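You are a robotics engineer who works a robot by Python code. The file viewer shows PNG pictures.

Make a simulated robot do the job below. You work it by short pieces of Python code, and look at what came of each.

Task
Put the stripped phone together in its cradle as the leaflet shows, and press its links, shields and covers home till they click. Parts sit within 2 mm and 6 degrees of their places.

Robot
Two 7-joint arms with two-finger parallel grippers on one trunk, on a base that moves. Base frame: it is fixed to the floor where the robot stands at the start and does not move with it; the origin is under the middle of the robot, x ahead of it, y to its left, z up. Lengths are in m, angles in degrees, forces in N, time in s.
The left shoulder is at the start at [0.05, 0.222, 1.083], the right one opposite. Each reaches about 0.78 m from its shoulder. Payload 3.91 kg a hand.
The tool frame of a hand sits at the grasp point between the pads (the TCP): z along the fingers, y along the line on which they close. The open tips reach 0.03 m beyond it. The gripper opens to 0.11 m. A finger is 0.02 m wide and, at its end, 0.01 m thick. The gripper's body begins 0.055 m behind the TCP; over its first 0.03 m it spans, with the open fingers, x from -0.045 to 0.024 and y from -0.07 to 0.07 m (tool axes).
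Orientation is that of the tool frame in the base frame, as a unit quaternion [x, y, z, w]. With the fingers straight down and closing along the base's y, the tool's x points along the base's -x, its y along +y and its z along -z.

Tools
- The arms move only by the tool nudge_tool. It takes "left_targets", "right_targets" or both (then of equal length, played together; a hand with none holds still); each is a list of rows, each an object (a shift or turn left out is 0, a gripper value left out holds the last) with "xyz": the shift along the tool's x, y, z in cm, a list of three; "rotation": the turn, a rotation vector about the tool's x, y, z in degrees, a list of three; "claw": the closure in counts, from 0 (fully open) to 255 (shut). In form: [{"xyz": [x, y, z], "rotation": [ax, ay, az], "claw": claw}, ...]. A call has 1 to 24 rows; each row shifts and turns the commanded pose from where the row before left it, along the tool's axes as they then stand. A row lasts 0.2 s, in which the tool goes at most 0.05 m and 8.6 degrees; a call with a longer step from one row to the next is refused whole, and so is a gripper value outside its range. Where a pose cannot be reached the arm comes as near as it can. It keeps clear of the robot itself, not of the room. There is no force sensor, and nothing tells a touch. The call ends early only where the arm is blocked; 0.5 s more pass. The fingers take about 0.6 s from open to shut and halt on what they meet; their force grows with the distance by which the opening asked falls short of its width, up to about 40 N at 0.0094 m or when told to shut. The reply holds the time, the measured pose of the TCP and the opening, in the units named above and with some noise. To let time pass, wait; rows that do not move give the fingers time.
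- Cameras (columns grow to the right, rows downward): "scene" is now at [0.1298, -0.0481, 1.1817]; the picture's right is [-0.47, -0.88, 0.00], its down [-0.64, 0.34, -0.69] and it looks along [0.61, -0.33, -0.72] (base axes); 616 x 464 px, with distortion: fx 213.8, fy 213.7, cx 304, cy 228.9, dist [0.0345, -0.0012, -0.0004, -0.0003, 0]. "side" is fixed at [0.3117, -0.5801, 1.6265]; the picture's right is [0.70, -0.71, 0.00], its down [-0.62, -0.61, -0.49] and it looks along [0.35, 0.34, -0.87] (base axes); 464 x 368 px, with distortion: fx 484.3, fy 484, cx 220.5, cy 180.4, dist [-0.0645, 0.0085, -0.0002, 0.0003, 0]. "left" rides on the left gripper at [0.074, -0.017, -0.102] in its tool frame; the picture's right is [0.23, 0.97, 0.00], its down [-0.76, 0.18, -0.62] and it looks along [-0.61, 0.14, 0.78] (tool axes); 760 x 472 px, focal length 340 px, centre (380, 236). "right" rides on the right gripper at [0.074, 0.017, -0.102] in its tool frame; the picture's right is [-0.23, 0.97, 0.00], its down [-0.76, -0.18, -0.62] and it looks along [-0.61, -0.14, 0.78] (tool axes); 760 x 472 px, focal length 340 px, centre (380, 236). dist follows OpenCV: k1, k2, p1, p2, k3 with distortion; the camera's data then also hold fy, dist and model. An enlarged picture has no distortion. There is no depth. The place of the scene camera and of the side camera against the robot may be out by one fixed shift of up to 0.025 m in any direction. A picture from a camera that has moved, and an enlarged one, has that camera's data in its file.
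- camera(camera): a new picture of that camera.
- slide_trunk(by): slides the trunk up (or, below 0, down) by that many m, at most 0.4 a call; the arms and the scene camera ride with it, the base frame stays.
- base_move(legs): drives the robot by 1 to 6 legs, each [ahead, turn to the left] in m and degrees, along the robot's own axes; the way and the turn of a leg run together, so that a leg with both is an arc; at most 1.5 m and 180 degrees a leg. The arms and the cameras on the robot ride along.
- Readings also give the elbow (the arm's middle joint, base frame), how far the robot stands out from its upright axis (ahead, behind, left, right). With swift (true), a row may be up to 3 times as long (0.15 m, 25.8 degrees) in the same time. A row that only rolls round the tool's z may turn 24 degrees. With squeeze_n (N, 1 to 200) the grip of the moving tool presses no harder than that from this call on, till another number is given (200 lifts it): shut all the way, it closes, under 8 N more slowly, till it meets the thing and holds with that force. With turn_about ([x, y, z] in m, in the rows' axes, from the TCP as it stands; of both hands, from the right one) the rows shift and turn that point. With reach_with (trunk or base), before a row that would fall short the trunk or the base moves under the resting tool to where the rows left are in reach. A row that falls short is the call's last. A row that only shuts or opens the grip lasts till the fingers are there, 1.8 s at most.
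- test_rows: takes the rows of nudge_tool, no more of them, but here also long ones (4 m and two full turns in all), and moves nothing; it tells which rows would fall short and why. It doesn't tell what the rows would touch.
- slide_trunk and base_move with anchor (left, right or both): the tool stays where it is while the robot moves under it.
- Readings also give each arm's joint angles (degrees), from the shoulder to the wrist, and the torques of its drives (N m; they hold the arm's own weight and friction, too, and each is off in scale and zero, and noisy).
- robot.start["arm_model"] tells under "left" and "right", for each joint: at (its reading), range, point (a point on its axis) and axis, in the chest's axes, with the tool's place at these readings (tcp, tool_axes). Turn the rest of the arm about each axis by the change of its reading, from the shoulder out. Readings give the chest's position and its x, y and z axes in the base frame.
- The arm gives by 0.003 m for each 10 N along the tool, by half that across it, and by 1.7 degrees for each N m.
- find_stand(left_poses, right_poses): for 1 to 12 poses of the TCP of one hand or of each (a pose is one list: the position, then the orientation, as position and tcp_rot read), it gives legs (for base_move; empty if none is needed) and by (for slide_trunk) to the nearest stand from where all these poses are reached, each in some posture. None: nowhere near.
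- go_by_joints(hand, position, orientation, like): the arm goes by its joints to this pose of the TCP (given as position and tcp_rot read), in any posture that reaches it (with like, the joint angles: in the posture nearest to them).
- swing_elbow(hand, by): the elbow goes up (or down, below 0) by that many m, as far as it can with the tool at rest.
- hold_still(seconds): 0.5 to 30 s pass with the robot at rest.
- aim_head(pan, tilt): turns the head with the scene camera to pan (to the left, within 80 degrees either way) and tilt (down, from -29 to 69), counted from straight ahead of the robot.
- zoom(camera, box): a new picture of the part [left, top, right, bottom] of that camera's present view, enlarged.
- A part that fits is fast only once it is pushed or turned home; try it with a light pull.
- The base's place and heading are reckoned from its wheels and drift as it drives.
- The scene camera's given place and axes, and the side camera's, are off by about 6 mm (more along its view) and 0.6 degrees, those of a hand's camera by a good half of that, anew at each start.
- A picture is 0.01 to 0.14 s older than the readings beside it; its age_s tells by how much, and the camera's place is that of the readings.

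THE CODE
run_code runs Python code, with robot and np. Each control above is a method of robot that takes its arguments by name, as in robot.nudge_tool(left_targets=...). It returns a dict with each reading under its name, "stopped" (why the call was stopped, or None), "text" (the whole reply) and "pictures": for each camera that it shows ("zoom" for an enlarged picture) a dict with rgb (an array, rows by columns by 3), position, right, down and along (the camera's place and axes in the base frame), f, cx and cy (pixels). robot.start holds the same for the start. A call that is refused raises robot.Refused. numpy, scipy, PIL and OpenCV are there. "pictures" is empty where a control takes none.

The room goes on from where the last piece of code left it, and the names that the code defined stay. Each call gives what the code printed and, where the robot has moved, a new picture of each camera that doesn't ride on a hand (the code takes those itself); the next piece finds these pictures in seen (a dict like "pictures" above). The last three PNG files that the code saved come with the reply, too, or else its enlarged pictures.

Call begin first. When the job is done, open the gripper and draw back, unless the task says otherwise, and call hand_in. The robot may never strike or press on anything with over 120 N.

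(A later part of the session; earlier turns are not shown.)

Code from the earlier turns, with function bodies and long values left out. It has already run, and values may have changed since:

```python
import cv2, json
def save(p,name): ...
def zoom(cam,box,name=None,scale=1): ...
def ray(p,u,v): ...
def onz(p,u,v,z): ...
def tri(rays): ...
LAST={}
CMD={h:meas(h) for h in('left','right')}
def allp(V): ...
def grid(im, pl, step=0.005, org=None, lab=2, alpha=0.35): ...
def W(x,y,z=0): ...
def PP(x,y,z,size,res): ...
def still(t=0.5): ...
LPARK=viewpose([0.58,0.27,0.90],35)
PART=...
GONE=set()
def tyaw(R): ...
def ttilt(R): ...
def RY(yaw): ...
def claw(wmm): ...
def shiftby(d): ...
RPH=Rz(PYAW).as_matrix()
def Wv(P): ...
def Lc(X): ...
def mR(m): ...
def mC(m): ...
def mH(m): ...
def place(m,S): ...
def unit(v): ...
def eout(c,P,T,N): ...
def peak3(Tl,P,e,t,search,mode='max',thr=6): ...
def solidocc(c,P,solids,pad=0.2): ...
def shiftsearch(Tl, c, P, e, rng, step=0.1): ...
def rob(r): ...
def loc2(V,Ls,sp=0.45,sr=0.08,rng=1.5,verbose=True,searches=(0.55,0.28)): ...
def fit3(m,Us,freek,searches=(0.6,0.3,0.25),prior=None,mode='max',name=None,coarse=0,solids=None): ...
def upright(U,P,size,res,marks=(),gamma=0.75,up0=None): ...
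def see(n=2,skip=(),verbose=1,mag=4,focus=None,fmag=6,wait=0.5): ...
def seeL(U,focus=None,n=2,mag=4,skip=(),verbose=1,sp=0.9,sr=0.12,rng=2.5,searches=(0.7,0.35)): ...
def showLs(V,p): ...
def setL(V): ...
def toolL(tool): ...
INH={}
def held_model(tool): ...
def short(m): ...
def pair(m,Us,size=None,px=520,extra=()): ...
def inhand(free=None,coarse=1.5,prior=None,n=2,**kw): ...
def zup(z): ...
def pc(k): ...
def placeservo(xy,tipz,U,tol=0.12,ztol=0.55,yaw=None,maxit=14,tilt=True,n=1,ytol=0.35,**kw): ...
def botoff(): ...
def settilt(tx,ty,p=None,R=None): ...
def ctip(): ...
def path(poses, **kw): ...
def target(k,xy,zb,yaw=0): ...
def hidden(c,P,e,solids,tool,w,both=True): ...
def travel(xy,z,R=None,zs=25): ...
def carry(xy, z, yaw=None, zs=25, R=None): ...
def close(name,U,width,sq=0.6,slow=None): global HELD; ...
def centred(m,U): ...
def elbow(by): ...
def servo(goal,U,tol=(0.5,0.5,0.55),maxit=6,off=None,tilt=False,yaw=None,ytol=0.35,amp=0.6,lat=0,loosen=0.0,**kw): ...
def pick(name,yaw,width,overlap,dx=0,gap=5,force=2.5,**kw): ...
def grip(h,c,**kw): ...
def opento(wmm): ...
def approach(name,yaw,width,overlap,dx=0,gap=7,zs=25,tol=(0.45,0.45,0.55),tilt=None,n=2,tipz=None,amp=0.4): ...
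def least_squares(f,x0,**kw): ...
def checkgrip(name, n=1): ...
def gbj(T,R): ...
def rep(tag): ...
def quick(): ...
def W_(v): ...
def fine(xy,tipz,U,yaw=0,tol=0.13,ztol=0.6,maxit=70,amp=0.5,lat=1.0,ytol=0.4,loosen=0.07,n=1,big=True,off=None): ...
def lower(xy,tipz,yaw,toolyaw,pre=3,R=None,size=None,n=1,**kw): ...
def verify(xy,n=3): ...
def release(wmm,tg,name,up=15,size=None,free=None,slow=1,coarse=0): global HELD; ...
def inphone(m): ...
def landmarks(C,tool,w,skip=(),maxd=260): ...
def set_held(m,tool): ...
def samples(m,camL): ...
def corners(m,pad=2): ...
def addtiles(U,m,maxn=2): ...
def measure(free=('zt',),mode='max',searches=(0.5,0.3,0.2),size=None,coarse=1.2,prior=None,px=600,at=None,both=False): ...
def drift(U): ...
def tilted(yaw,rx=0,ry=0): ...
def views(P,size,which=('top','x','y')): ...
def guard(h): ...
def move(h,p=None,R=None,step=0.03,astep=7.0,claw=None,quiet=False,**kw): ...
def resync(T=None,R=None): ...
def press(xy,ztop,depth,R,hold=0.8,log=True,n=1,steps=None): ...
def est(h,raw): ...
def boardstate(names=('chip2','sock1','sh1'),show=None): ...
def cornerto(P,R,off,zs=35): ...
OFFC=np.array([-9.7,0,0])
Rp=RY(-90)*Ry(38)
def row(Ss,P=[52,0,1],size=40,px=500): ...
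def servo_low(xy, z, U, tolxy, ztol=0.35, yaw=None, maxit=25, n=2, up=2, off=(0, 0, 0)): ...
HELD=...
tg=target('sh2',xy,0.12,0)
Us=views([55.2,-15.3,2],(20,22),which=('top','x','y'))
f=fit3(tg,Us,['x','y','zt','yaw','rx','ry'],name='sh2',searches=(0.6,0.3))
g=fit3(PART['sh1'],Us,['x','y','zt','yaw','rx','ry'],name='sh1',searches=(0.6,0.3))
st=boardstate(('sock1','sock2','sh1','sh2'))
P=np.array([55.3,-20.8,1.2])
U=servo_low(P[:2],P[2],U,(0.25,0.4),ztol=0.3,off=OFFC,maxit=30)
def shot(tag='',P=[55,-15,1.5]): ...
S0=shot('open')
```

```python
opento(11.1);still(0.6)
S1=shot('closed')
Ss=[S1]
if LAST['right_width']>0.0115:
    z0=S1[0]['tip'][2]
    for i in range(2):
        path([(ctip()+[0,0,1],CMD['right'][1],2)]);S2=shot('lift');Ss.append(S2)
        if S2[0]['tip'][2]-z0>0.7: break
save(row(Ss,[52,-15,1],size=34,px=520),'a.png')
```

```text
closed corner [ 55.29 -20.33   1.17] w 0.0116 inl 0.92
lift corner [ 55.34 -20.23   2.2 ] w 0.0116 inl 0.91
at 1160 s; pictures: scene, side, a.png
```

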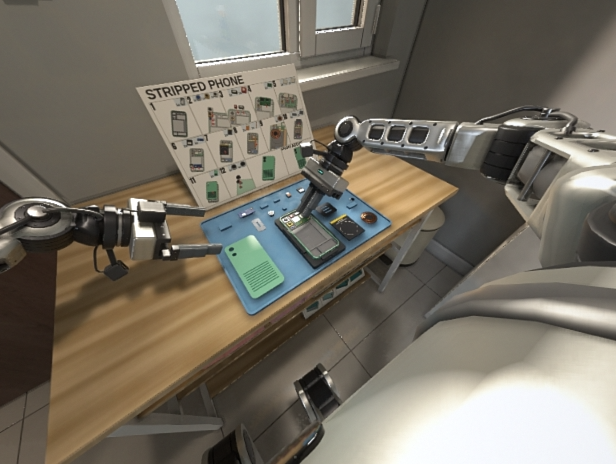

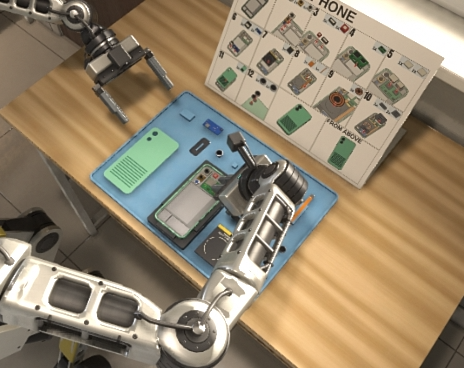

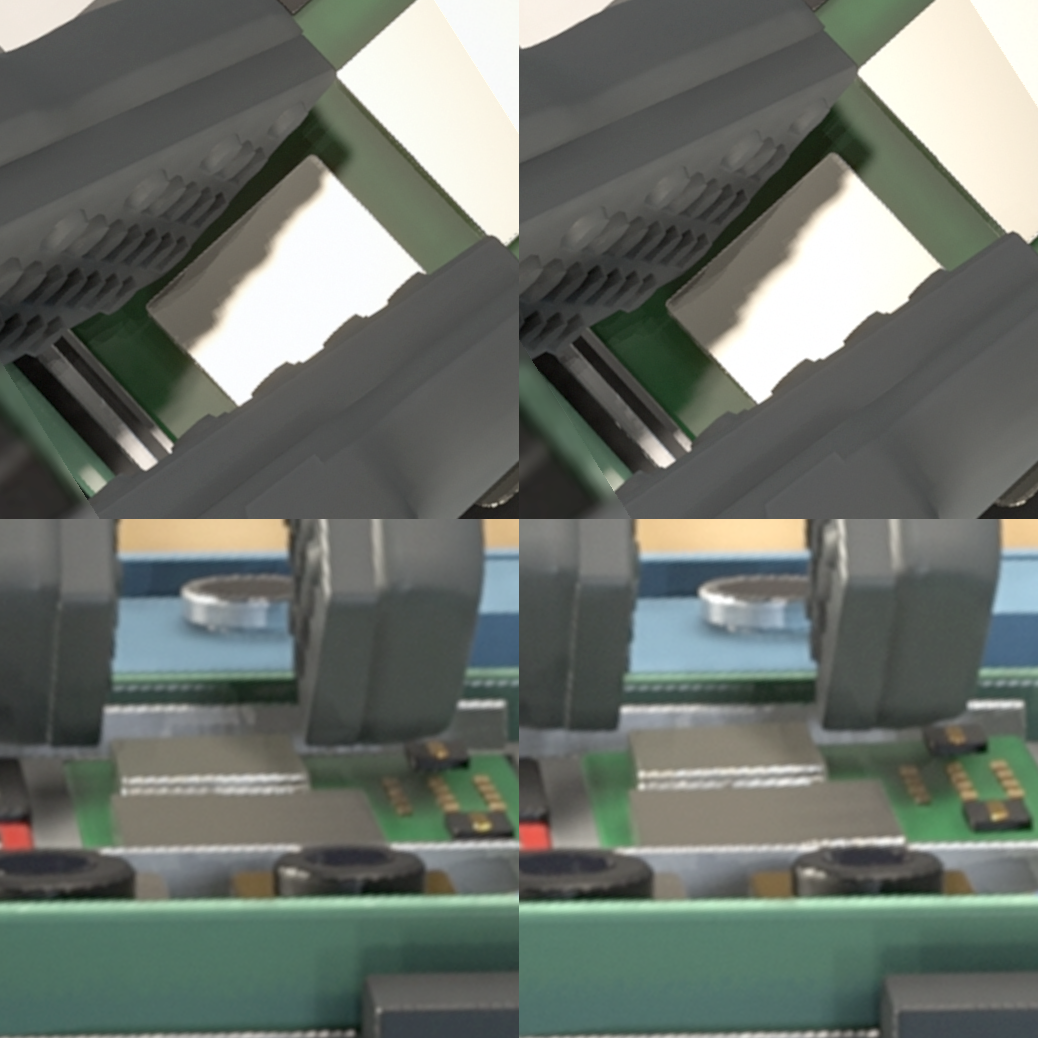

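```python
path([(ctip()+[0,0,-1],CMD['right'][1],2)]);S=shot('down')
grip('right',claw(16),squeeze_n=1);still(1.0);print(LAST['right_width'])
shiftby([0,0,15]);zup(40)
st=boardstate(('sock1','sock2','sh1','sh2'))
for k in st: PART[k].update(x=st[k]['x'],y=st[k]['y'])
```

```text
down corner [ 55.24 -20.43   1.27] w 0.0116 inl 0.95
0.0157
right loc n 270 inl 0.94 corr [-0.91  0.24  0.63  0.03  0.07 -0.04] sd [0.04 0.05 0.07] 
 tip [ 69.83 -16.67  35.94] cmd [ 71.  -17.6  35. ] yaw -0.07 tilt [-23.44   0.1 ] w 0.1099
left loc n 369 inl 0.98 corr [ 0.11 -0.74  1.51  0.01 -0.06 -0.05] sd [0.28 0.32 0.22] 
  sock1 x=39.34 y=0.62 zt=1.07 yaw=0.21 rx=0.00 ry=0.00 zb=0.15 n[16] inl[16] sd[0.05, 0.04, 1.32]
  sock2 x=39.37 y=-23.80 zt=1.04 yaw=-0.23 rx=0.00 ry=0.00 zb=0.20 n[16] inl[16] sd[0.05, 0.05, 1.3]
  sh1 x=54.26 y=5.64 zt=2.55 yaw=0.13 rx=0.00 ry=0.00 zb=0.10 n[30] inl[22] sd[0.04, 0.04, 0.36]
  sh2 x=55.32 y=-15.38 zt=2.52 yaw=0.33 rx=0.00 ry=0.00 zb=0.12 n[22] inl[16] sd[0.05, 0.04, 0.5]
at 1168 s; pictures: scene, side, a.png
```

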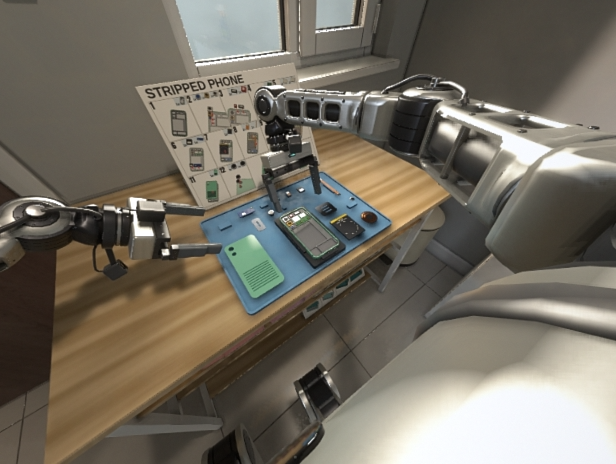

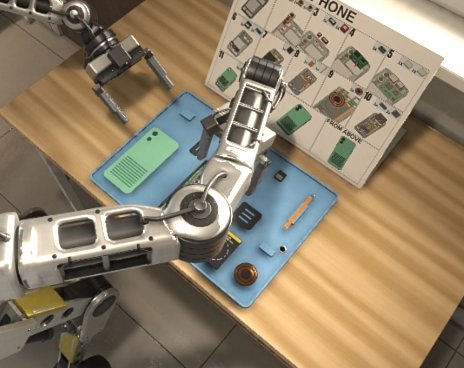

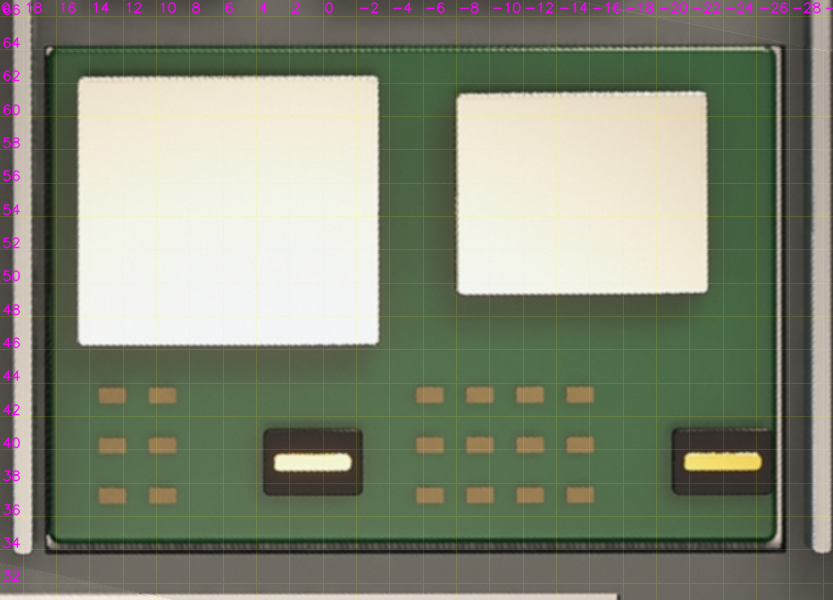

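```python
travel((-40,-60),45,RY(-90))
r=robot.camera(camera='scene');save(r['pictures']['scene'],'a.png')
```

```text
at 1171 s; pictures: scene, side, a.png
```

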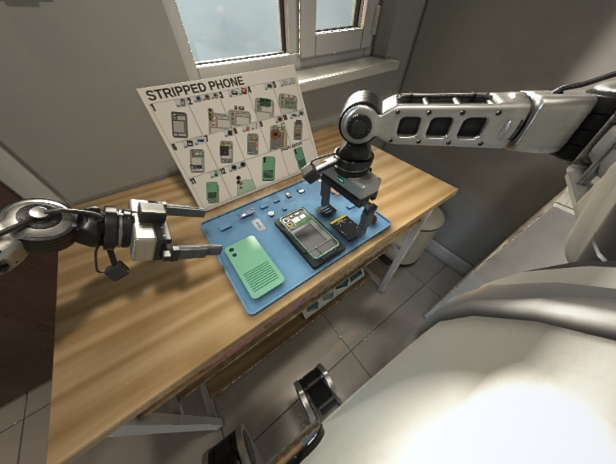

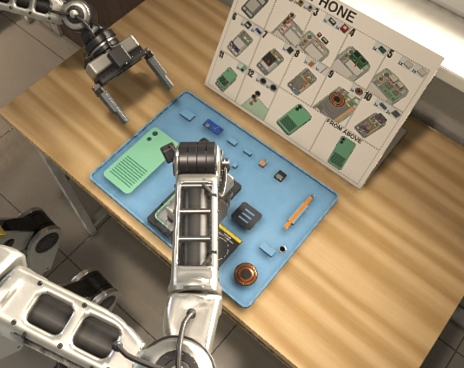

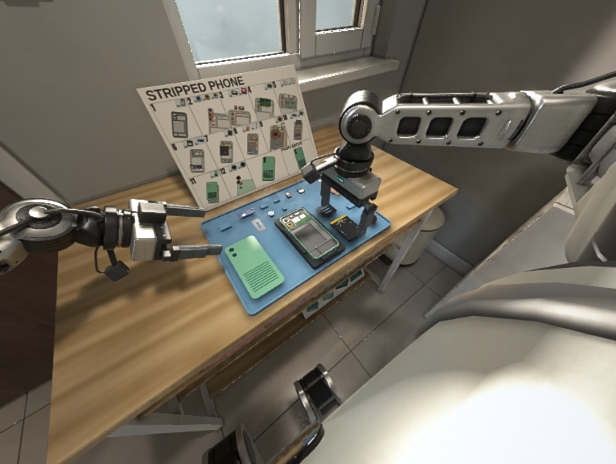

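```python
sc,sd=seen['scene'],seen['side']
tr,e1=tri([ray(sc,295,66),ray(sd,443,56)]);print('top right',Lc(tr).round(0),np.round(e1,4))
zt=Wv([0,0,-20])[2]
for nm,p_,u,v in(('bl',sd,206,84),('br',sd,361,187),('bl scene',sc,201,210)): print(nm,Lc(onz(p_,u,v,zt)).round(0))
z1=zoom('side',[215,20,335,115]);z2=zoom('side',[295,55,415,150]);z3=zoom('side',[205,50,325,145])
def up(p,s=2): return cv2.resize(p['rgb'],None,fx=s,fy=s,interpolation=cv2.INTER_CUBIC)
save(np.hstack([up(z1,1.6),up(z2,1.6)]),'a.png');save(up(z3,1.6),'b.png')
```

```text
top right [ 398. -222.  255.] [0.0065 0.0065]
bl [269. 204. -20.]
br [ 272. -220.  -20.]
bl scene [286. 190. -20.]
at 1171 s; pictures: a.png, b.png
```

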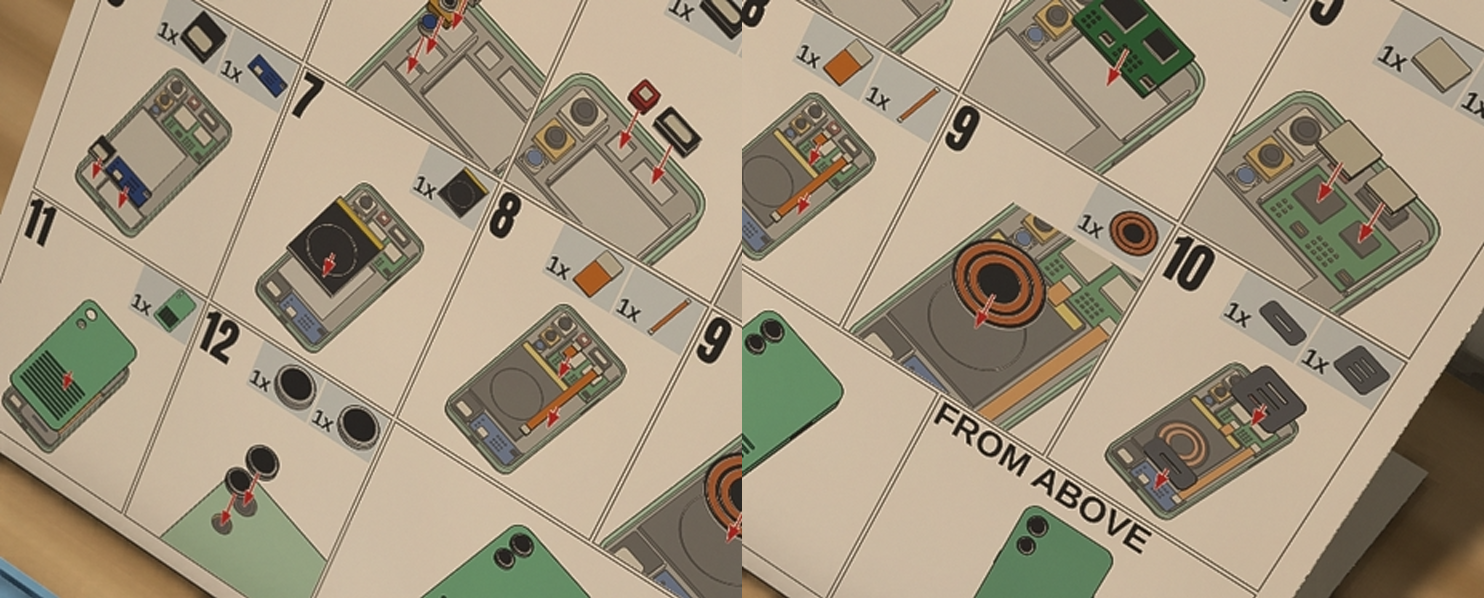

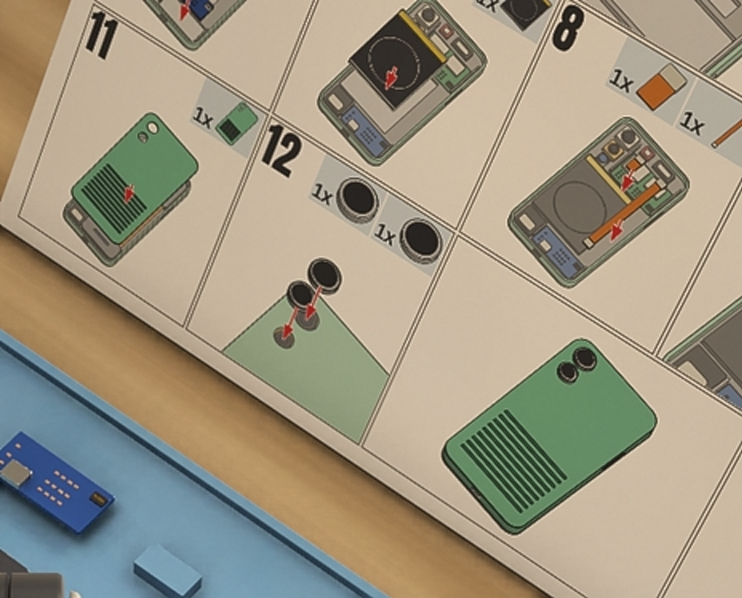

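```python
def pick2(name,yaw,width,tipz,dx=0,gap=5,sq=0.6,tolxy=None,ztol=0.3,zs=25,R=None,close=True):
    global HELD
    m=PART[name];ax=(RPH.T@RY(yaw).apply([1,0,0]))[:2];xy=np.array([m['x'],m['y']])-ax*dx
    if ctip()[2]<zs: zup(zs)
    opento(width+gap);ztop=m['zt']+m.get('up',0)
    travel(xy,ztop+8,RY(yaw) if R is None else R,zs);U=see(n=2)
    U=servo([*xy,ztop+2.5],U,tol=(0.7,0.7,0.8),yaw=yaw,n=2)
    if tolxy is None: tolxy=(0.3,0.55) if abs(ax[1])>0.7 else (0.55,0.3)
    U=servo_low(xy,tipz,U,tolxy,ztol=ztol,yaw=yaw,maxit=30)
    if not U['ok'] or not close: return U
    opento(width-sq);still(0.7);HELD=name;set_held(centred(m,U),U['tool']);print('w',LAST['right_width'],'off',INH['off'].round(2))
    U=see(n=2,verbose=0);h=held_model(U['tool']);addtiles(U,h);save(pair(h,[U],px=600),'b.png');return U
U=pick2('spk',-90,20.8,-12.35-2.0)
```

```text
right loc n 166 inl 0.83 corr [-0.49  0.25  0.18  0.16  0.   -0.05] sd [0.07 0.07 0.11] 
 tip [163.34 -83.94  -4.22] cmd [164.   -85.38  -4.35] yaw -90.03 tilt [0.14 0.15] w 0.0254
  servo 1 ok err [0.62 0.05 0.38] yawerr 0.04 tip [163.38 -85.43 -10.23] tilt [0.1 0.1] n 155 inl 0.85 sd [0.07 0.07 0.11] 
  low 1 True err [-0.19  0.32  0.11] yawerr -0.04 tip [164.19 -85.7  -14.46] tilt [-0.4 -0.3] inl 0.80 sd [0.06 0.07 0.11]
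w 0.021 off [ 0.32 -0.05  0.14]
at 1180 s; pictures: scene, side, b.png
```

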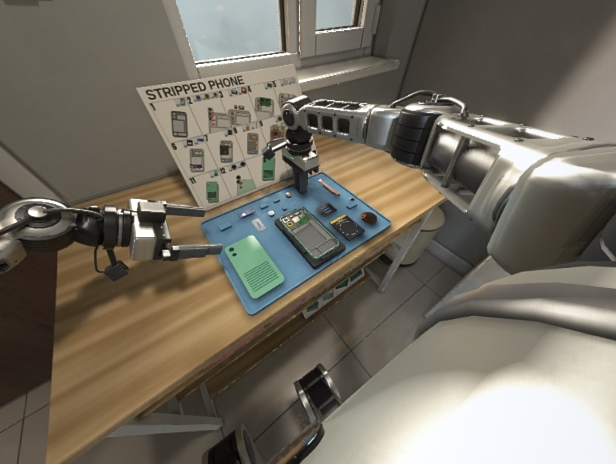

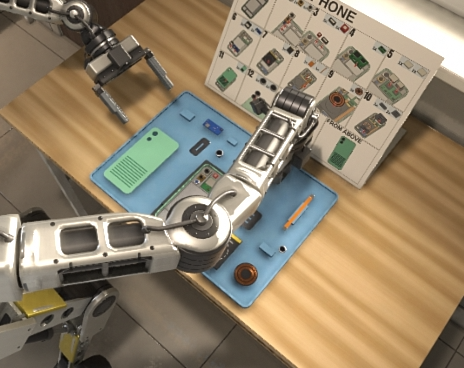

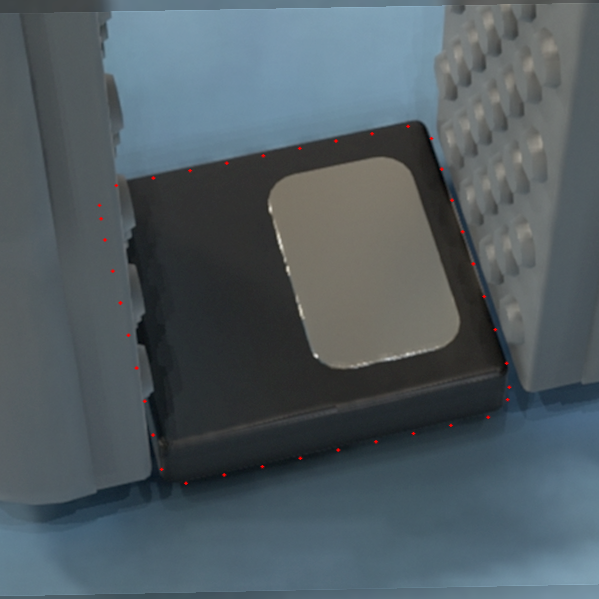

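```python
zup(-6);print(LAST['right_width'])
U,V,f=measure(['zt','rx','ry'],at=(55,0,26,-90),both=True);print(LAST['right_width'])
```

```text
0.021
right loc n 292 inl 0.97 corr [-0.01  0.12  0.24 -0.02  0.08 -0.12] sd [0.02 0.03 0.07] 
 tip [54.71 -0.59 25.22] cmd [55.05 -0.32 26.  ] yaw -90.03 tilt [-0.22 -0.08] w 0.021
left loc n 317 inl 0.92 corr [ 0.12 -0.87  1.14 -0.04 -0.09 -0.06] sd [0.3  0.35 0.28] 
pred x=54.66 y=-0.28 zt=27.33 yaw=-0.05 rx=0.26 ry=-0.15 zb=22.83
fit  x=54.76 y=-0.46 zt=27.55 yaw=-0.05 rx=-0.06 ry=0.08 zb=23.05 n[27, 33] inl[25, 33] sd[0.03, 0.05, 0.03, 0.19, 0.25] t=4.50 sticks out 2.17
0.021
at 1184 s; pictures: scene, side, a.png
```

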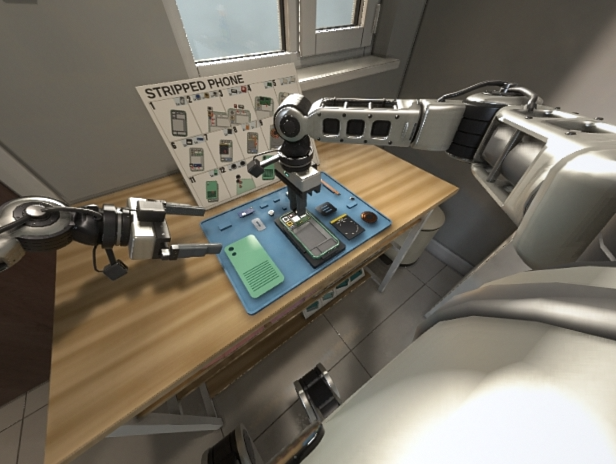

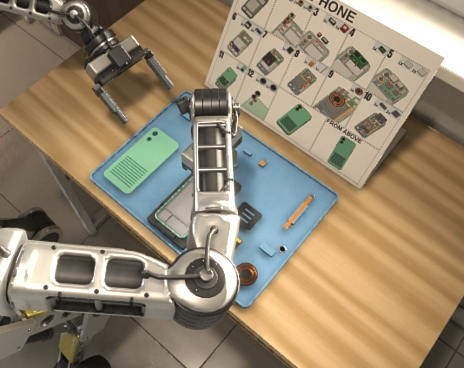

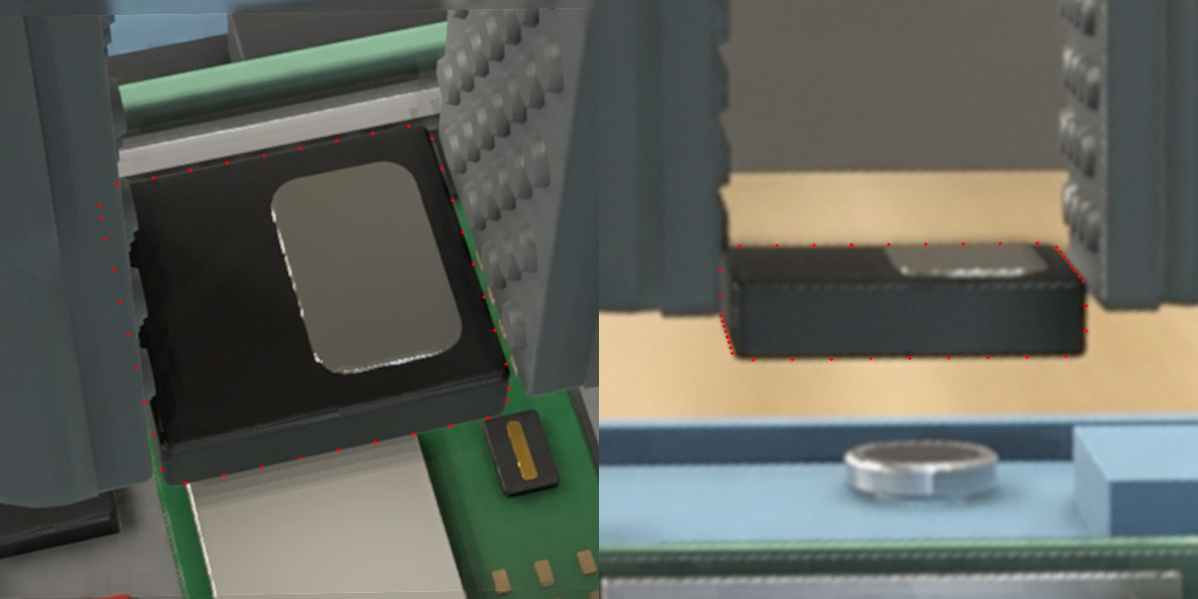

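```python
set_held(f,U['tool']);print(INH['off'])
xy=np.array(pc('spk')[:2]);print(xy)
U=lower(xy,4.9,0,-90,n=2,tol=0.13,ztol=0.4,ytol=0.4,pre=3,size=36)
U,e=verify(xy)
V=seeL(U,n=1);save(pair(held_model(U['tool']),[U,V],size=40,px=700),'a.png');print(LAST['right_joint angles'])
```

```text
[ 0.1342  0.0492 -0.076 ]
[-56.803   28.2743]
  servo 2 ok err [-0.12 -0.08  0.21] yawerr 0.04 tip [-56.73  28.22   7.69] tilt [-0.2 -0.1] n 264 inl 0.94 sd [0.04 0.06 0.11] 
  fine 5 ok err [-0.12 -0.09  0.14] yawerr 0.04 tip [-56.75  28.23   4.76] tilt [0.5 0. ] n 266 inl 0.93 sd [0.04 0.06 0.11] 
now x=-56.70 y=28.37 zt=7.09 yaw=-0.04 rx=0.06 ry=-0.61 zb=2.59 | drift along y 0.05 n[27] inl[26] sd[0.04]
verify err [-0.15 -0.04] bottom z 2.48 sd [0.03 0.04 0.05]
left loc n 359 inl 0.90 corr [-0.06 -1.13  0.84 -0.08 -0.12 -0.03] sd [0.3  0.29 0.23] 
[67.1, 62.1, -83.1, 125.4, 73.1, -84.9, 149.2]
at 1195 s; pictures: scene, side, a.png
```

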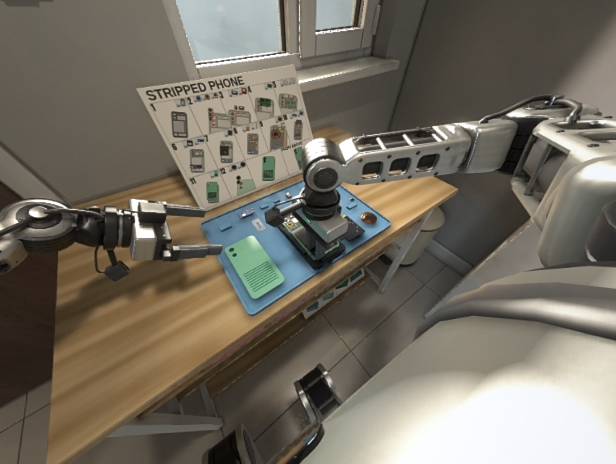

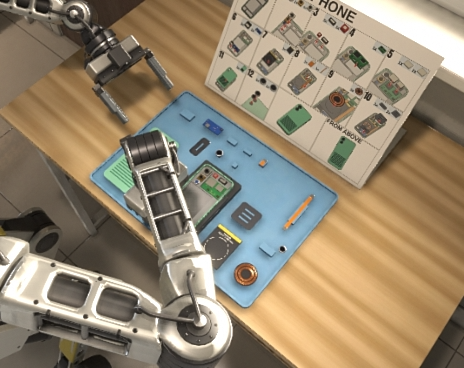

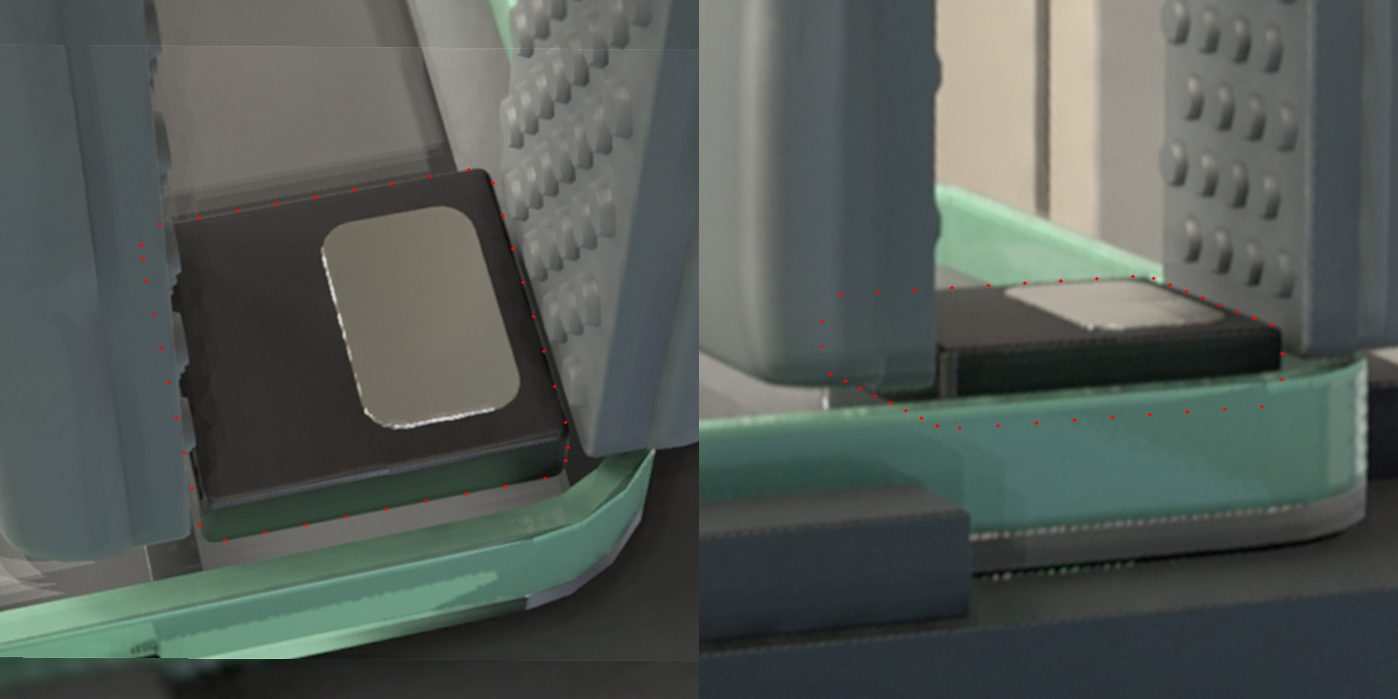

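```python
U=fine(xy,4.9,U,yaw=0,n=3,tol=0.09,ztol=0.42,ytol=0.4,loosen=0.06)
U,e=verify(xy)
if np.abs(e).max()<0.15:
    tg=target('spk',xy,-2.2,0)
    U,V,f=release(25,tg,'spk',free=['x','y','zt','yaw','rx','ry'],size=36)
```

```text
fine 32 ok err [0.03 0.03 0.07] yawerr 0.18 tip [-56.91  28.11   4.83] tilt [0.7 0. ] n 286 inl 0.94 sd [0.03 0.04 0.05] 
verify err [-0.02  0.05] bottom z 2.69 sd [0.03 0.04 0.05]
right loc n 304 inl 0.92 corr [-0.29  0.04 -0.09 -0.01 -0.08 -0.26] sd [0.03 0.06 0.09] 
 tip [-56.82  27.83  19.1 ] cmd [-56.11  28.35  19.97] yaw -90.18 tilt [0.7 0. ] w 0.0248
left loc n 401 inl 0.86 corr [ 0.14 -1.16  0.9  -0.08 -0.12 -0.04] sd [0.29 0.24 0.2 ] 
target x=-56.80 y=28.27 zt=2.30 yaw=0.00 rx=0.00 ry=0.00 zb=-2.20 
fit    x=-56.85 y=28.26 zt=2.11 yaw=1.18 rx=-1.31 ry=-2.04 zb=-2.39 n[19, 12] inl[16, 10] sd[0.07, 0.08, 0.21, 0.39, 1.33, 0.46]
at 1250 s; pictures: scene, side, a.png
```

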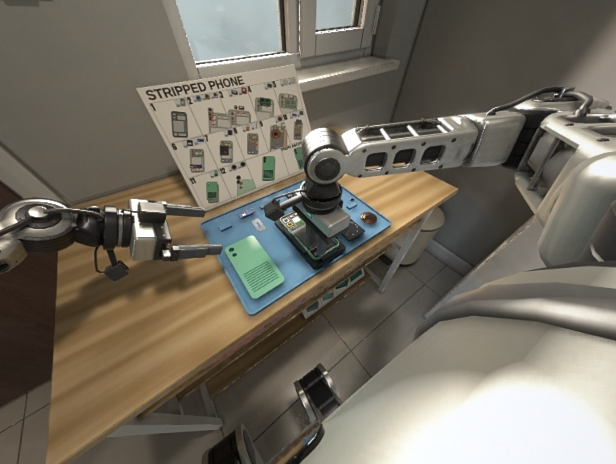

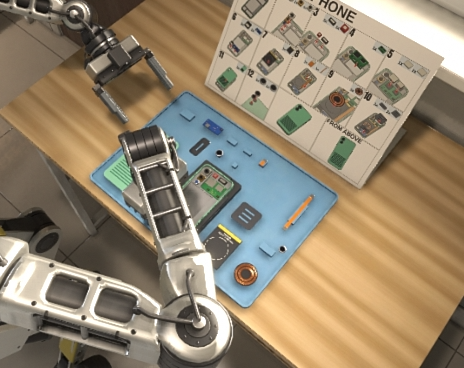

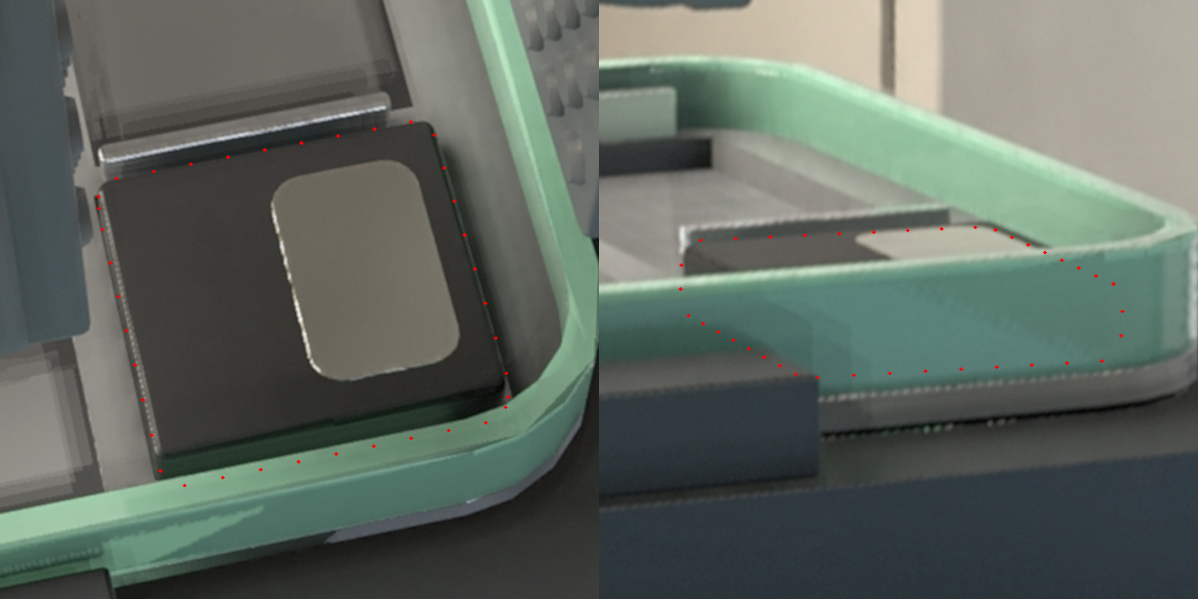

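```python
PART['spk']=dict(tg,x=-56.82,y=28.26,zt=2.25)
zup(35);move('left',*LPARK);opento(110)
m=PART['sub'];Us=[]
for xy_,R_ in (((169,96),RY(0)),((164,92),RY(-90)),((150,70),RY(-45))):
    travel(xy_,30,R_,zs=35);U=see(n=2,focus=mC(m));addtiles(U,m,maxn=4);Us.append(U)
f=fit3(m,Us,['x','y','zt','yaw'],name='sub');print(short(f))
p=PP(163.7,96.3,-7.5,[26,50],0.05)
save(np.vstack([grid(p.warp(allp(u)),p,0.002,W(0,0),1,0.12) for u in Us[:2]]),'a.png')
save(pair(f,Us,px=520,size=52),'b.png');print(LAST['right_joint angles'])
```

```text
right loc n 133 inl 0.88 corr [-0.29  0.17 -0.08  0.02  0.03 -0.03] sd [0.07 0.07 0.14] 
 tip [168.59  96.16  28.69] cmd [169.  96.  30.] yaw -0.05 tilt [-0.22 -0.06] w 0.1098
right loc n 139 inl 0.88 corr [-0.46 -0.05 -0.23 -0.07  0.03 -0.08] sd [0.07 0.09 0.17] 
 tip [163.51  91.5   29.45] cmd [164.  92.  30.] yaw -90.08 tilt [-0.08 -0.17] w 0.1098
right loc n 308 inl 0.85 corr [-0.56  0.71  0.29 -0.03  0.02 -0.07] sd [0.05 0.06 0.1 ] 
 tip [149.6   69.93  29.85] cmd [150.  70.  30.] yaw -45.16 tilt [ 0.03 -0.04] w 0.1098
x=163.79 y=96.26 zt=-7.63 yaw=-0.03 zb=-10.04 n[40, 37, 39] inl[36, 27, 37] sd[0.03, 0.03, 0.07, 0.07]
[78.8, 28.6, -83.1, 70.2, 80.3, -88.0, 82.3]
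at 1266 s; pictures: scene, side, a.png, b.png
```

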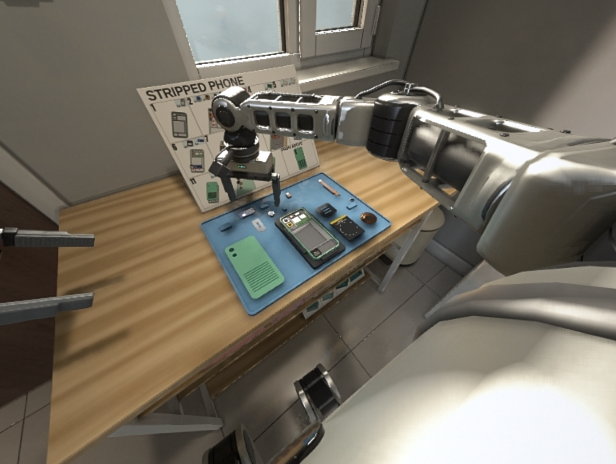

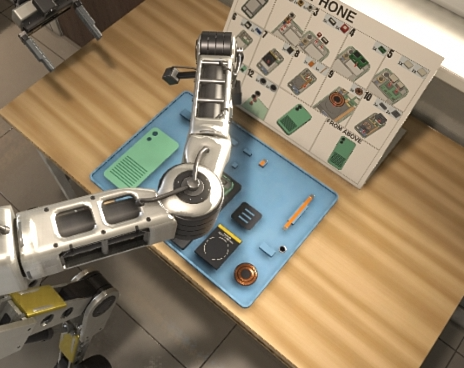

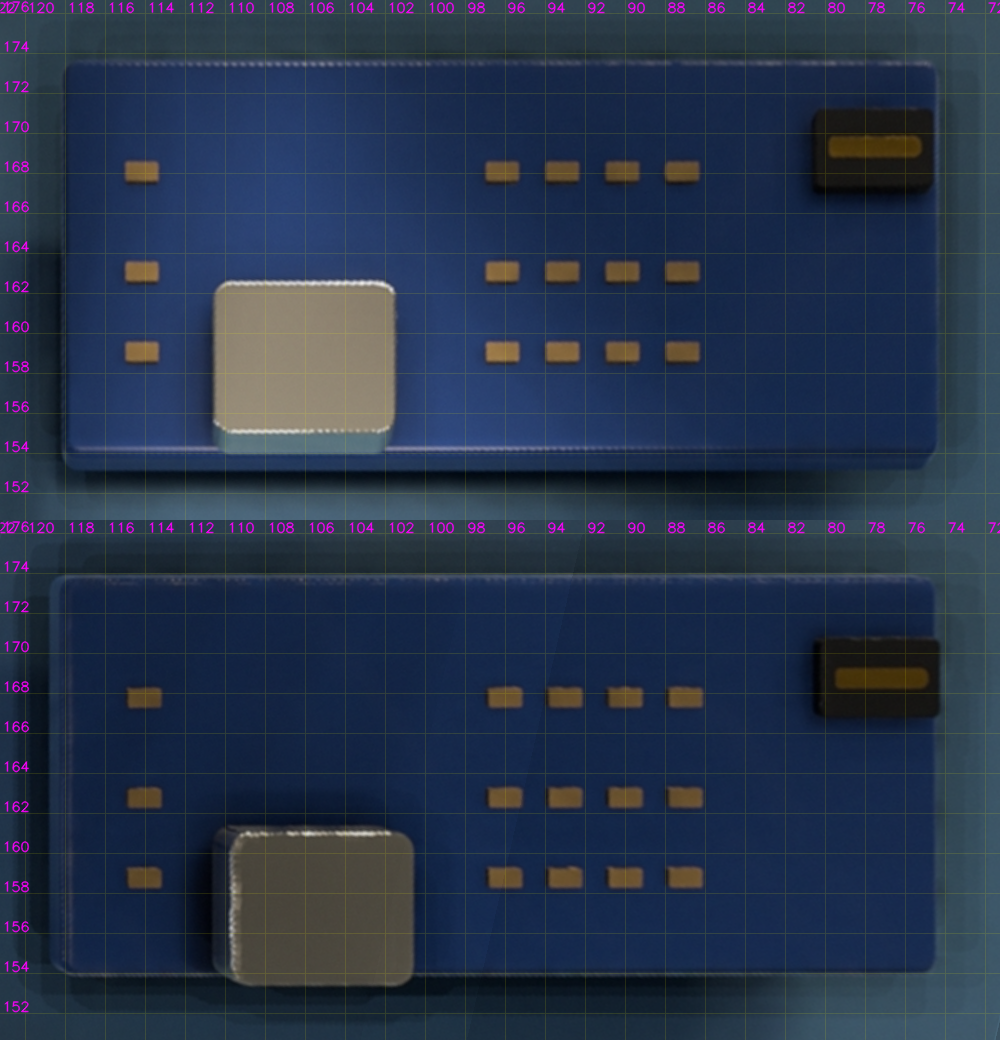

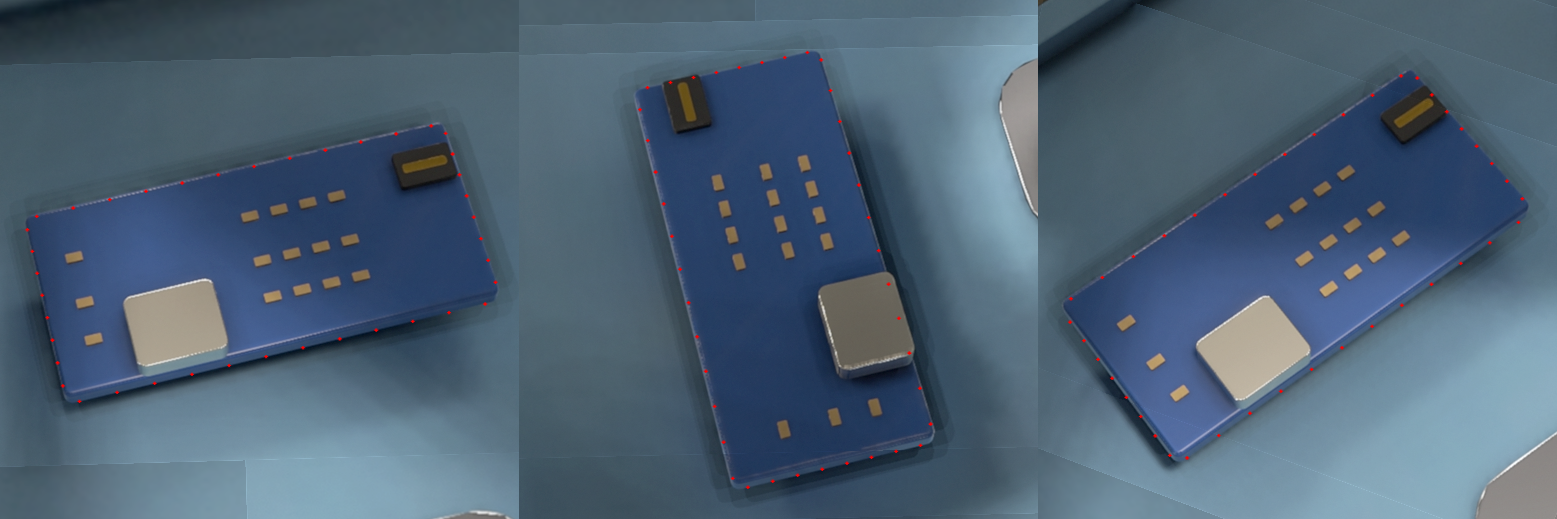

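```python
PART['sub'].update(x=f['x'],y=f['y'],zt=-7.7,t=2.2,yaw=0)
port=dict(x=157.75,y=106,yaw=0,lx=7.5,ly=9,zt=-5.6,t=2.0,b=0.15,cr=1.0)
port=fit3(port,Us,['x','y','zt','lx','ly'],solids=[],searches=(0.6,0.3,0.2),prior=dict(lx=0.3,ly=0.3));print(short(port),port['lx'],port['ly'])
s3=dict(x=168.9,y=77.7,yaw=0,lx=4,ly=6,zt=-6.7,t=0.9,b=0.15,cr=0.7)
s3=fit3(s3,Us,['x','y','zt'],solids=[],searches=(0.6,0.3,0.2));print(short(s3))
save(np.vstack([pair(port,Us,px=400,size=16),pair(s3,Us,px=400,size=12)]),'a.png')
```

```text
x=157.67 y=106.17 zt=-4.80 yaw=0.00 zb=-6.80 n[16, 11, 13] inl[16, 11, 12] sd[0.04, 0.04, 0.12, 0.06, 0.07] 7.765642609200509 8.95798147953705
x=168.85 y=77.76 zt=-6.50 yaw=0.00 zb=-7.40 n[16, 16, 16] inl[16, 12, 12] sd[0.05, 0.05, 0.12]
at 1266 s; pictures: a.png
```

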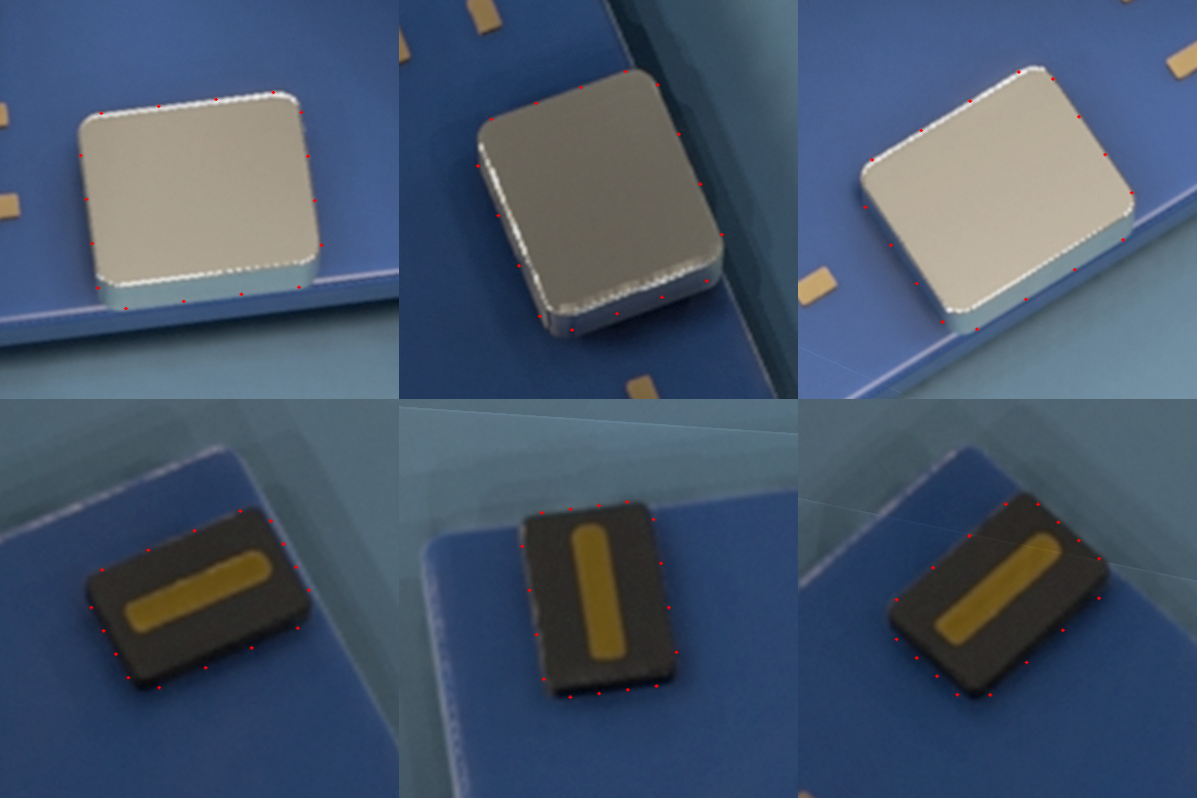

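```python
SUBP=dict(port);SUBS=dict(s3);SUBC=np.array([f['x'],f['y']])
PART['sub'].update(zt=-7.6,t=2.3)
xy=np.array([161.7,106.17]);opento(13.2)
travel(xy,3,RY(0));U=see(n=2)
U=servo([*xy,-2.5],U,tol=(0.7,0.7,0.8),yaw=0,n=2)
U=servo_low(xy,-6.9,U,(0.55,0.25),ztol=0.3,yaw=0,maxit=30)
if U['ok']:
    opento(8.3);still(0.7);print(LAST['right_width'])
    U=see(n=2);addtiles(U,PART['sub'],maxn=4);save(pair(PART['sub'],[U],px=800,size=52),'a.png')
```

```text
right loc n 122 inl 0.93 corr [-0.59  0.22  0.35 -0.02  0.08 -0.07] sd [0.07 0.07 0.13] 
 tip [161.37 106.6    3.09] cmd [161.7  106.17   3.  ] yaw -0.15 tilt [-0.16 -0.07] w 0.0139
  servo 1 ok err [0.59 0.44 0.57] yawerr 0.14 tip [161.11 105.73  -3.07] tilt [-0.2 -0. ] n 112 inl 0.95 sd [0.07 0.08 0.13] 
  low 15 True err [-0.29 -0.12  0.02] yawerr -0.06 tip [161.99 106.29  -6.92] tilt [-0.1  0.1] inl 0.96 sd [0.07 0.09 0.14]
0.0086
right loc n 90 inl 0.97 corr [-0.44  0.09  0.25 -0.02  0.02 -0.03] sd [0.07 0.09 0.14] 
 tip [161.97 106.32  -6.95] cmd [162.18 105.89  -6.24] yaw 0.07 tilt [-0.07  0.12] w 0.0086
at 1300 s; pictures: scene, side, a.png
```

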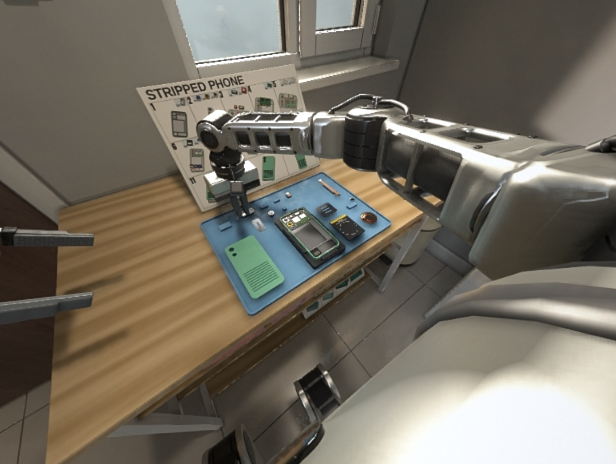

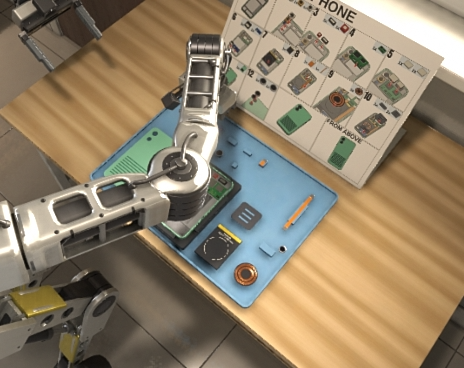

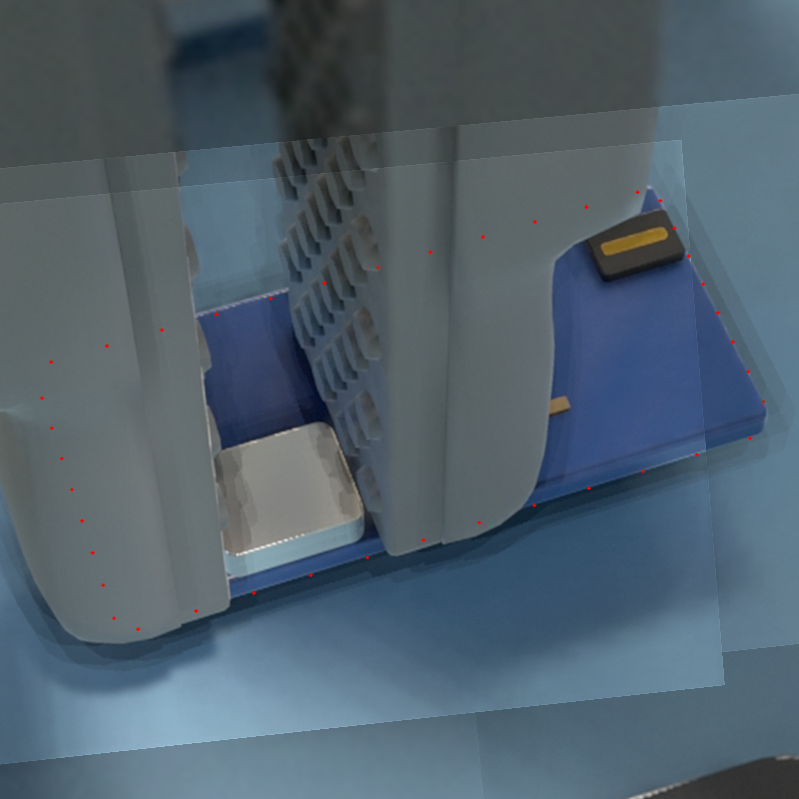

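```python
grip('right',255,squeeze_n=3);still(0.8);print(LAST['right_width'])
U=see(n=2);addtiles(U,PART['sub'],maxn=4);save(pair(PART['sub'],[U],px=800,size=52),'a.png')
```

```text
0.0086
right loc n 90 inl 0.97 corr [-0.44  0.1   0.23 -0.01  0.02 -0.04] sd [0.07 0.08 0.14] 
 tip [161.98 106.29  -6.97] cmd [162.18 105.89  -6.24] yaw 0.07 tilt [-0.06  0.12] w 0.0086
at 1301 s; pictures: scene, side, a.png
```

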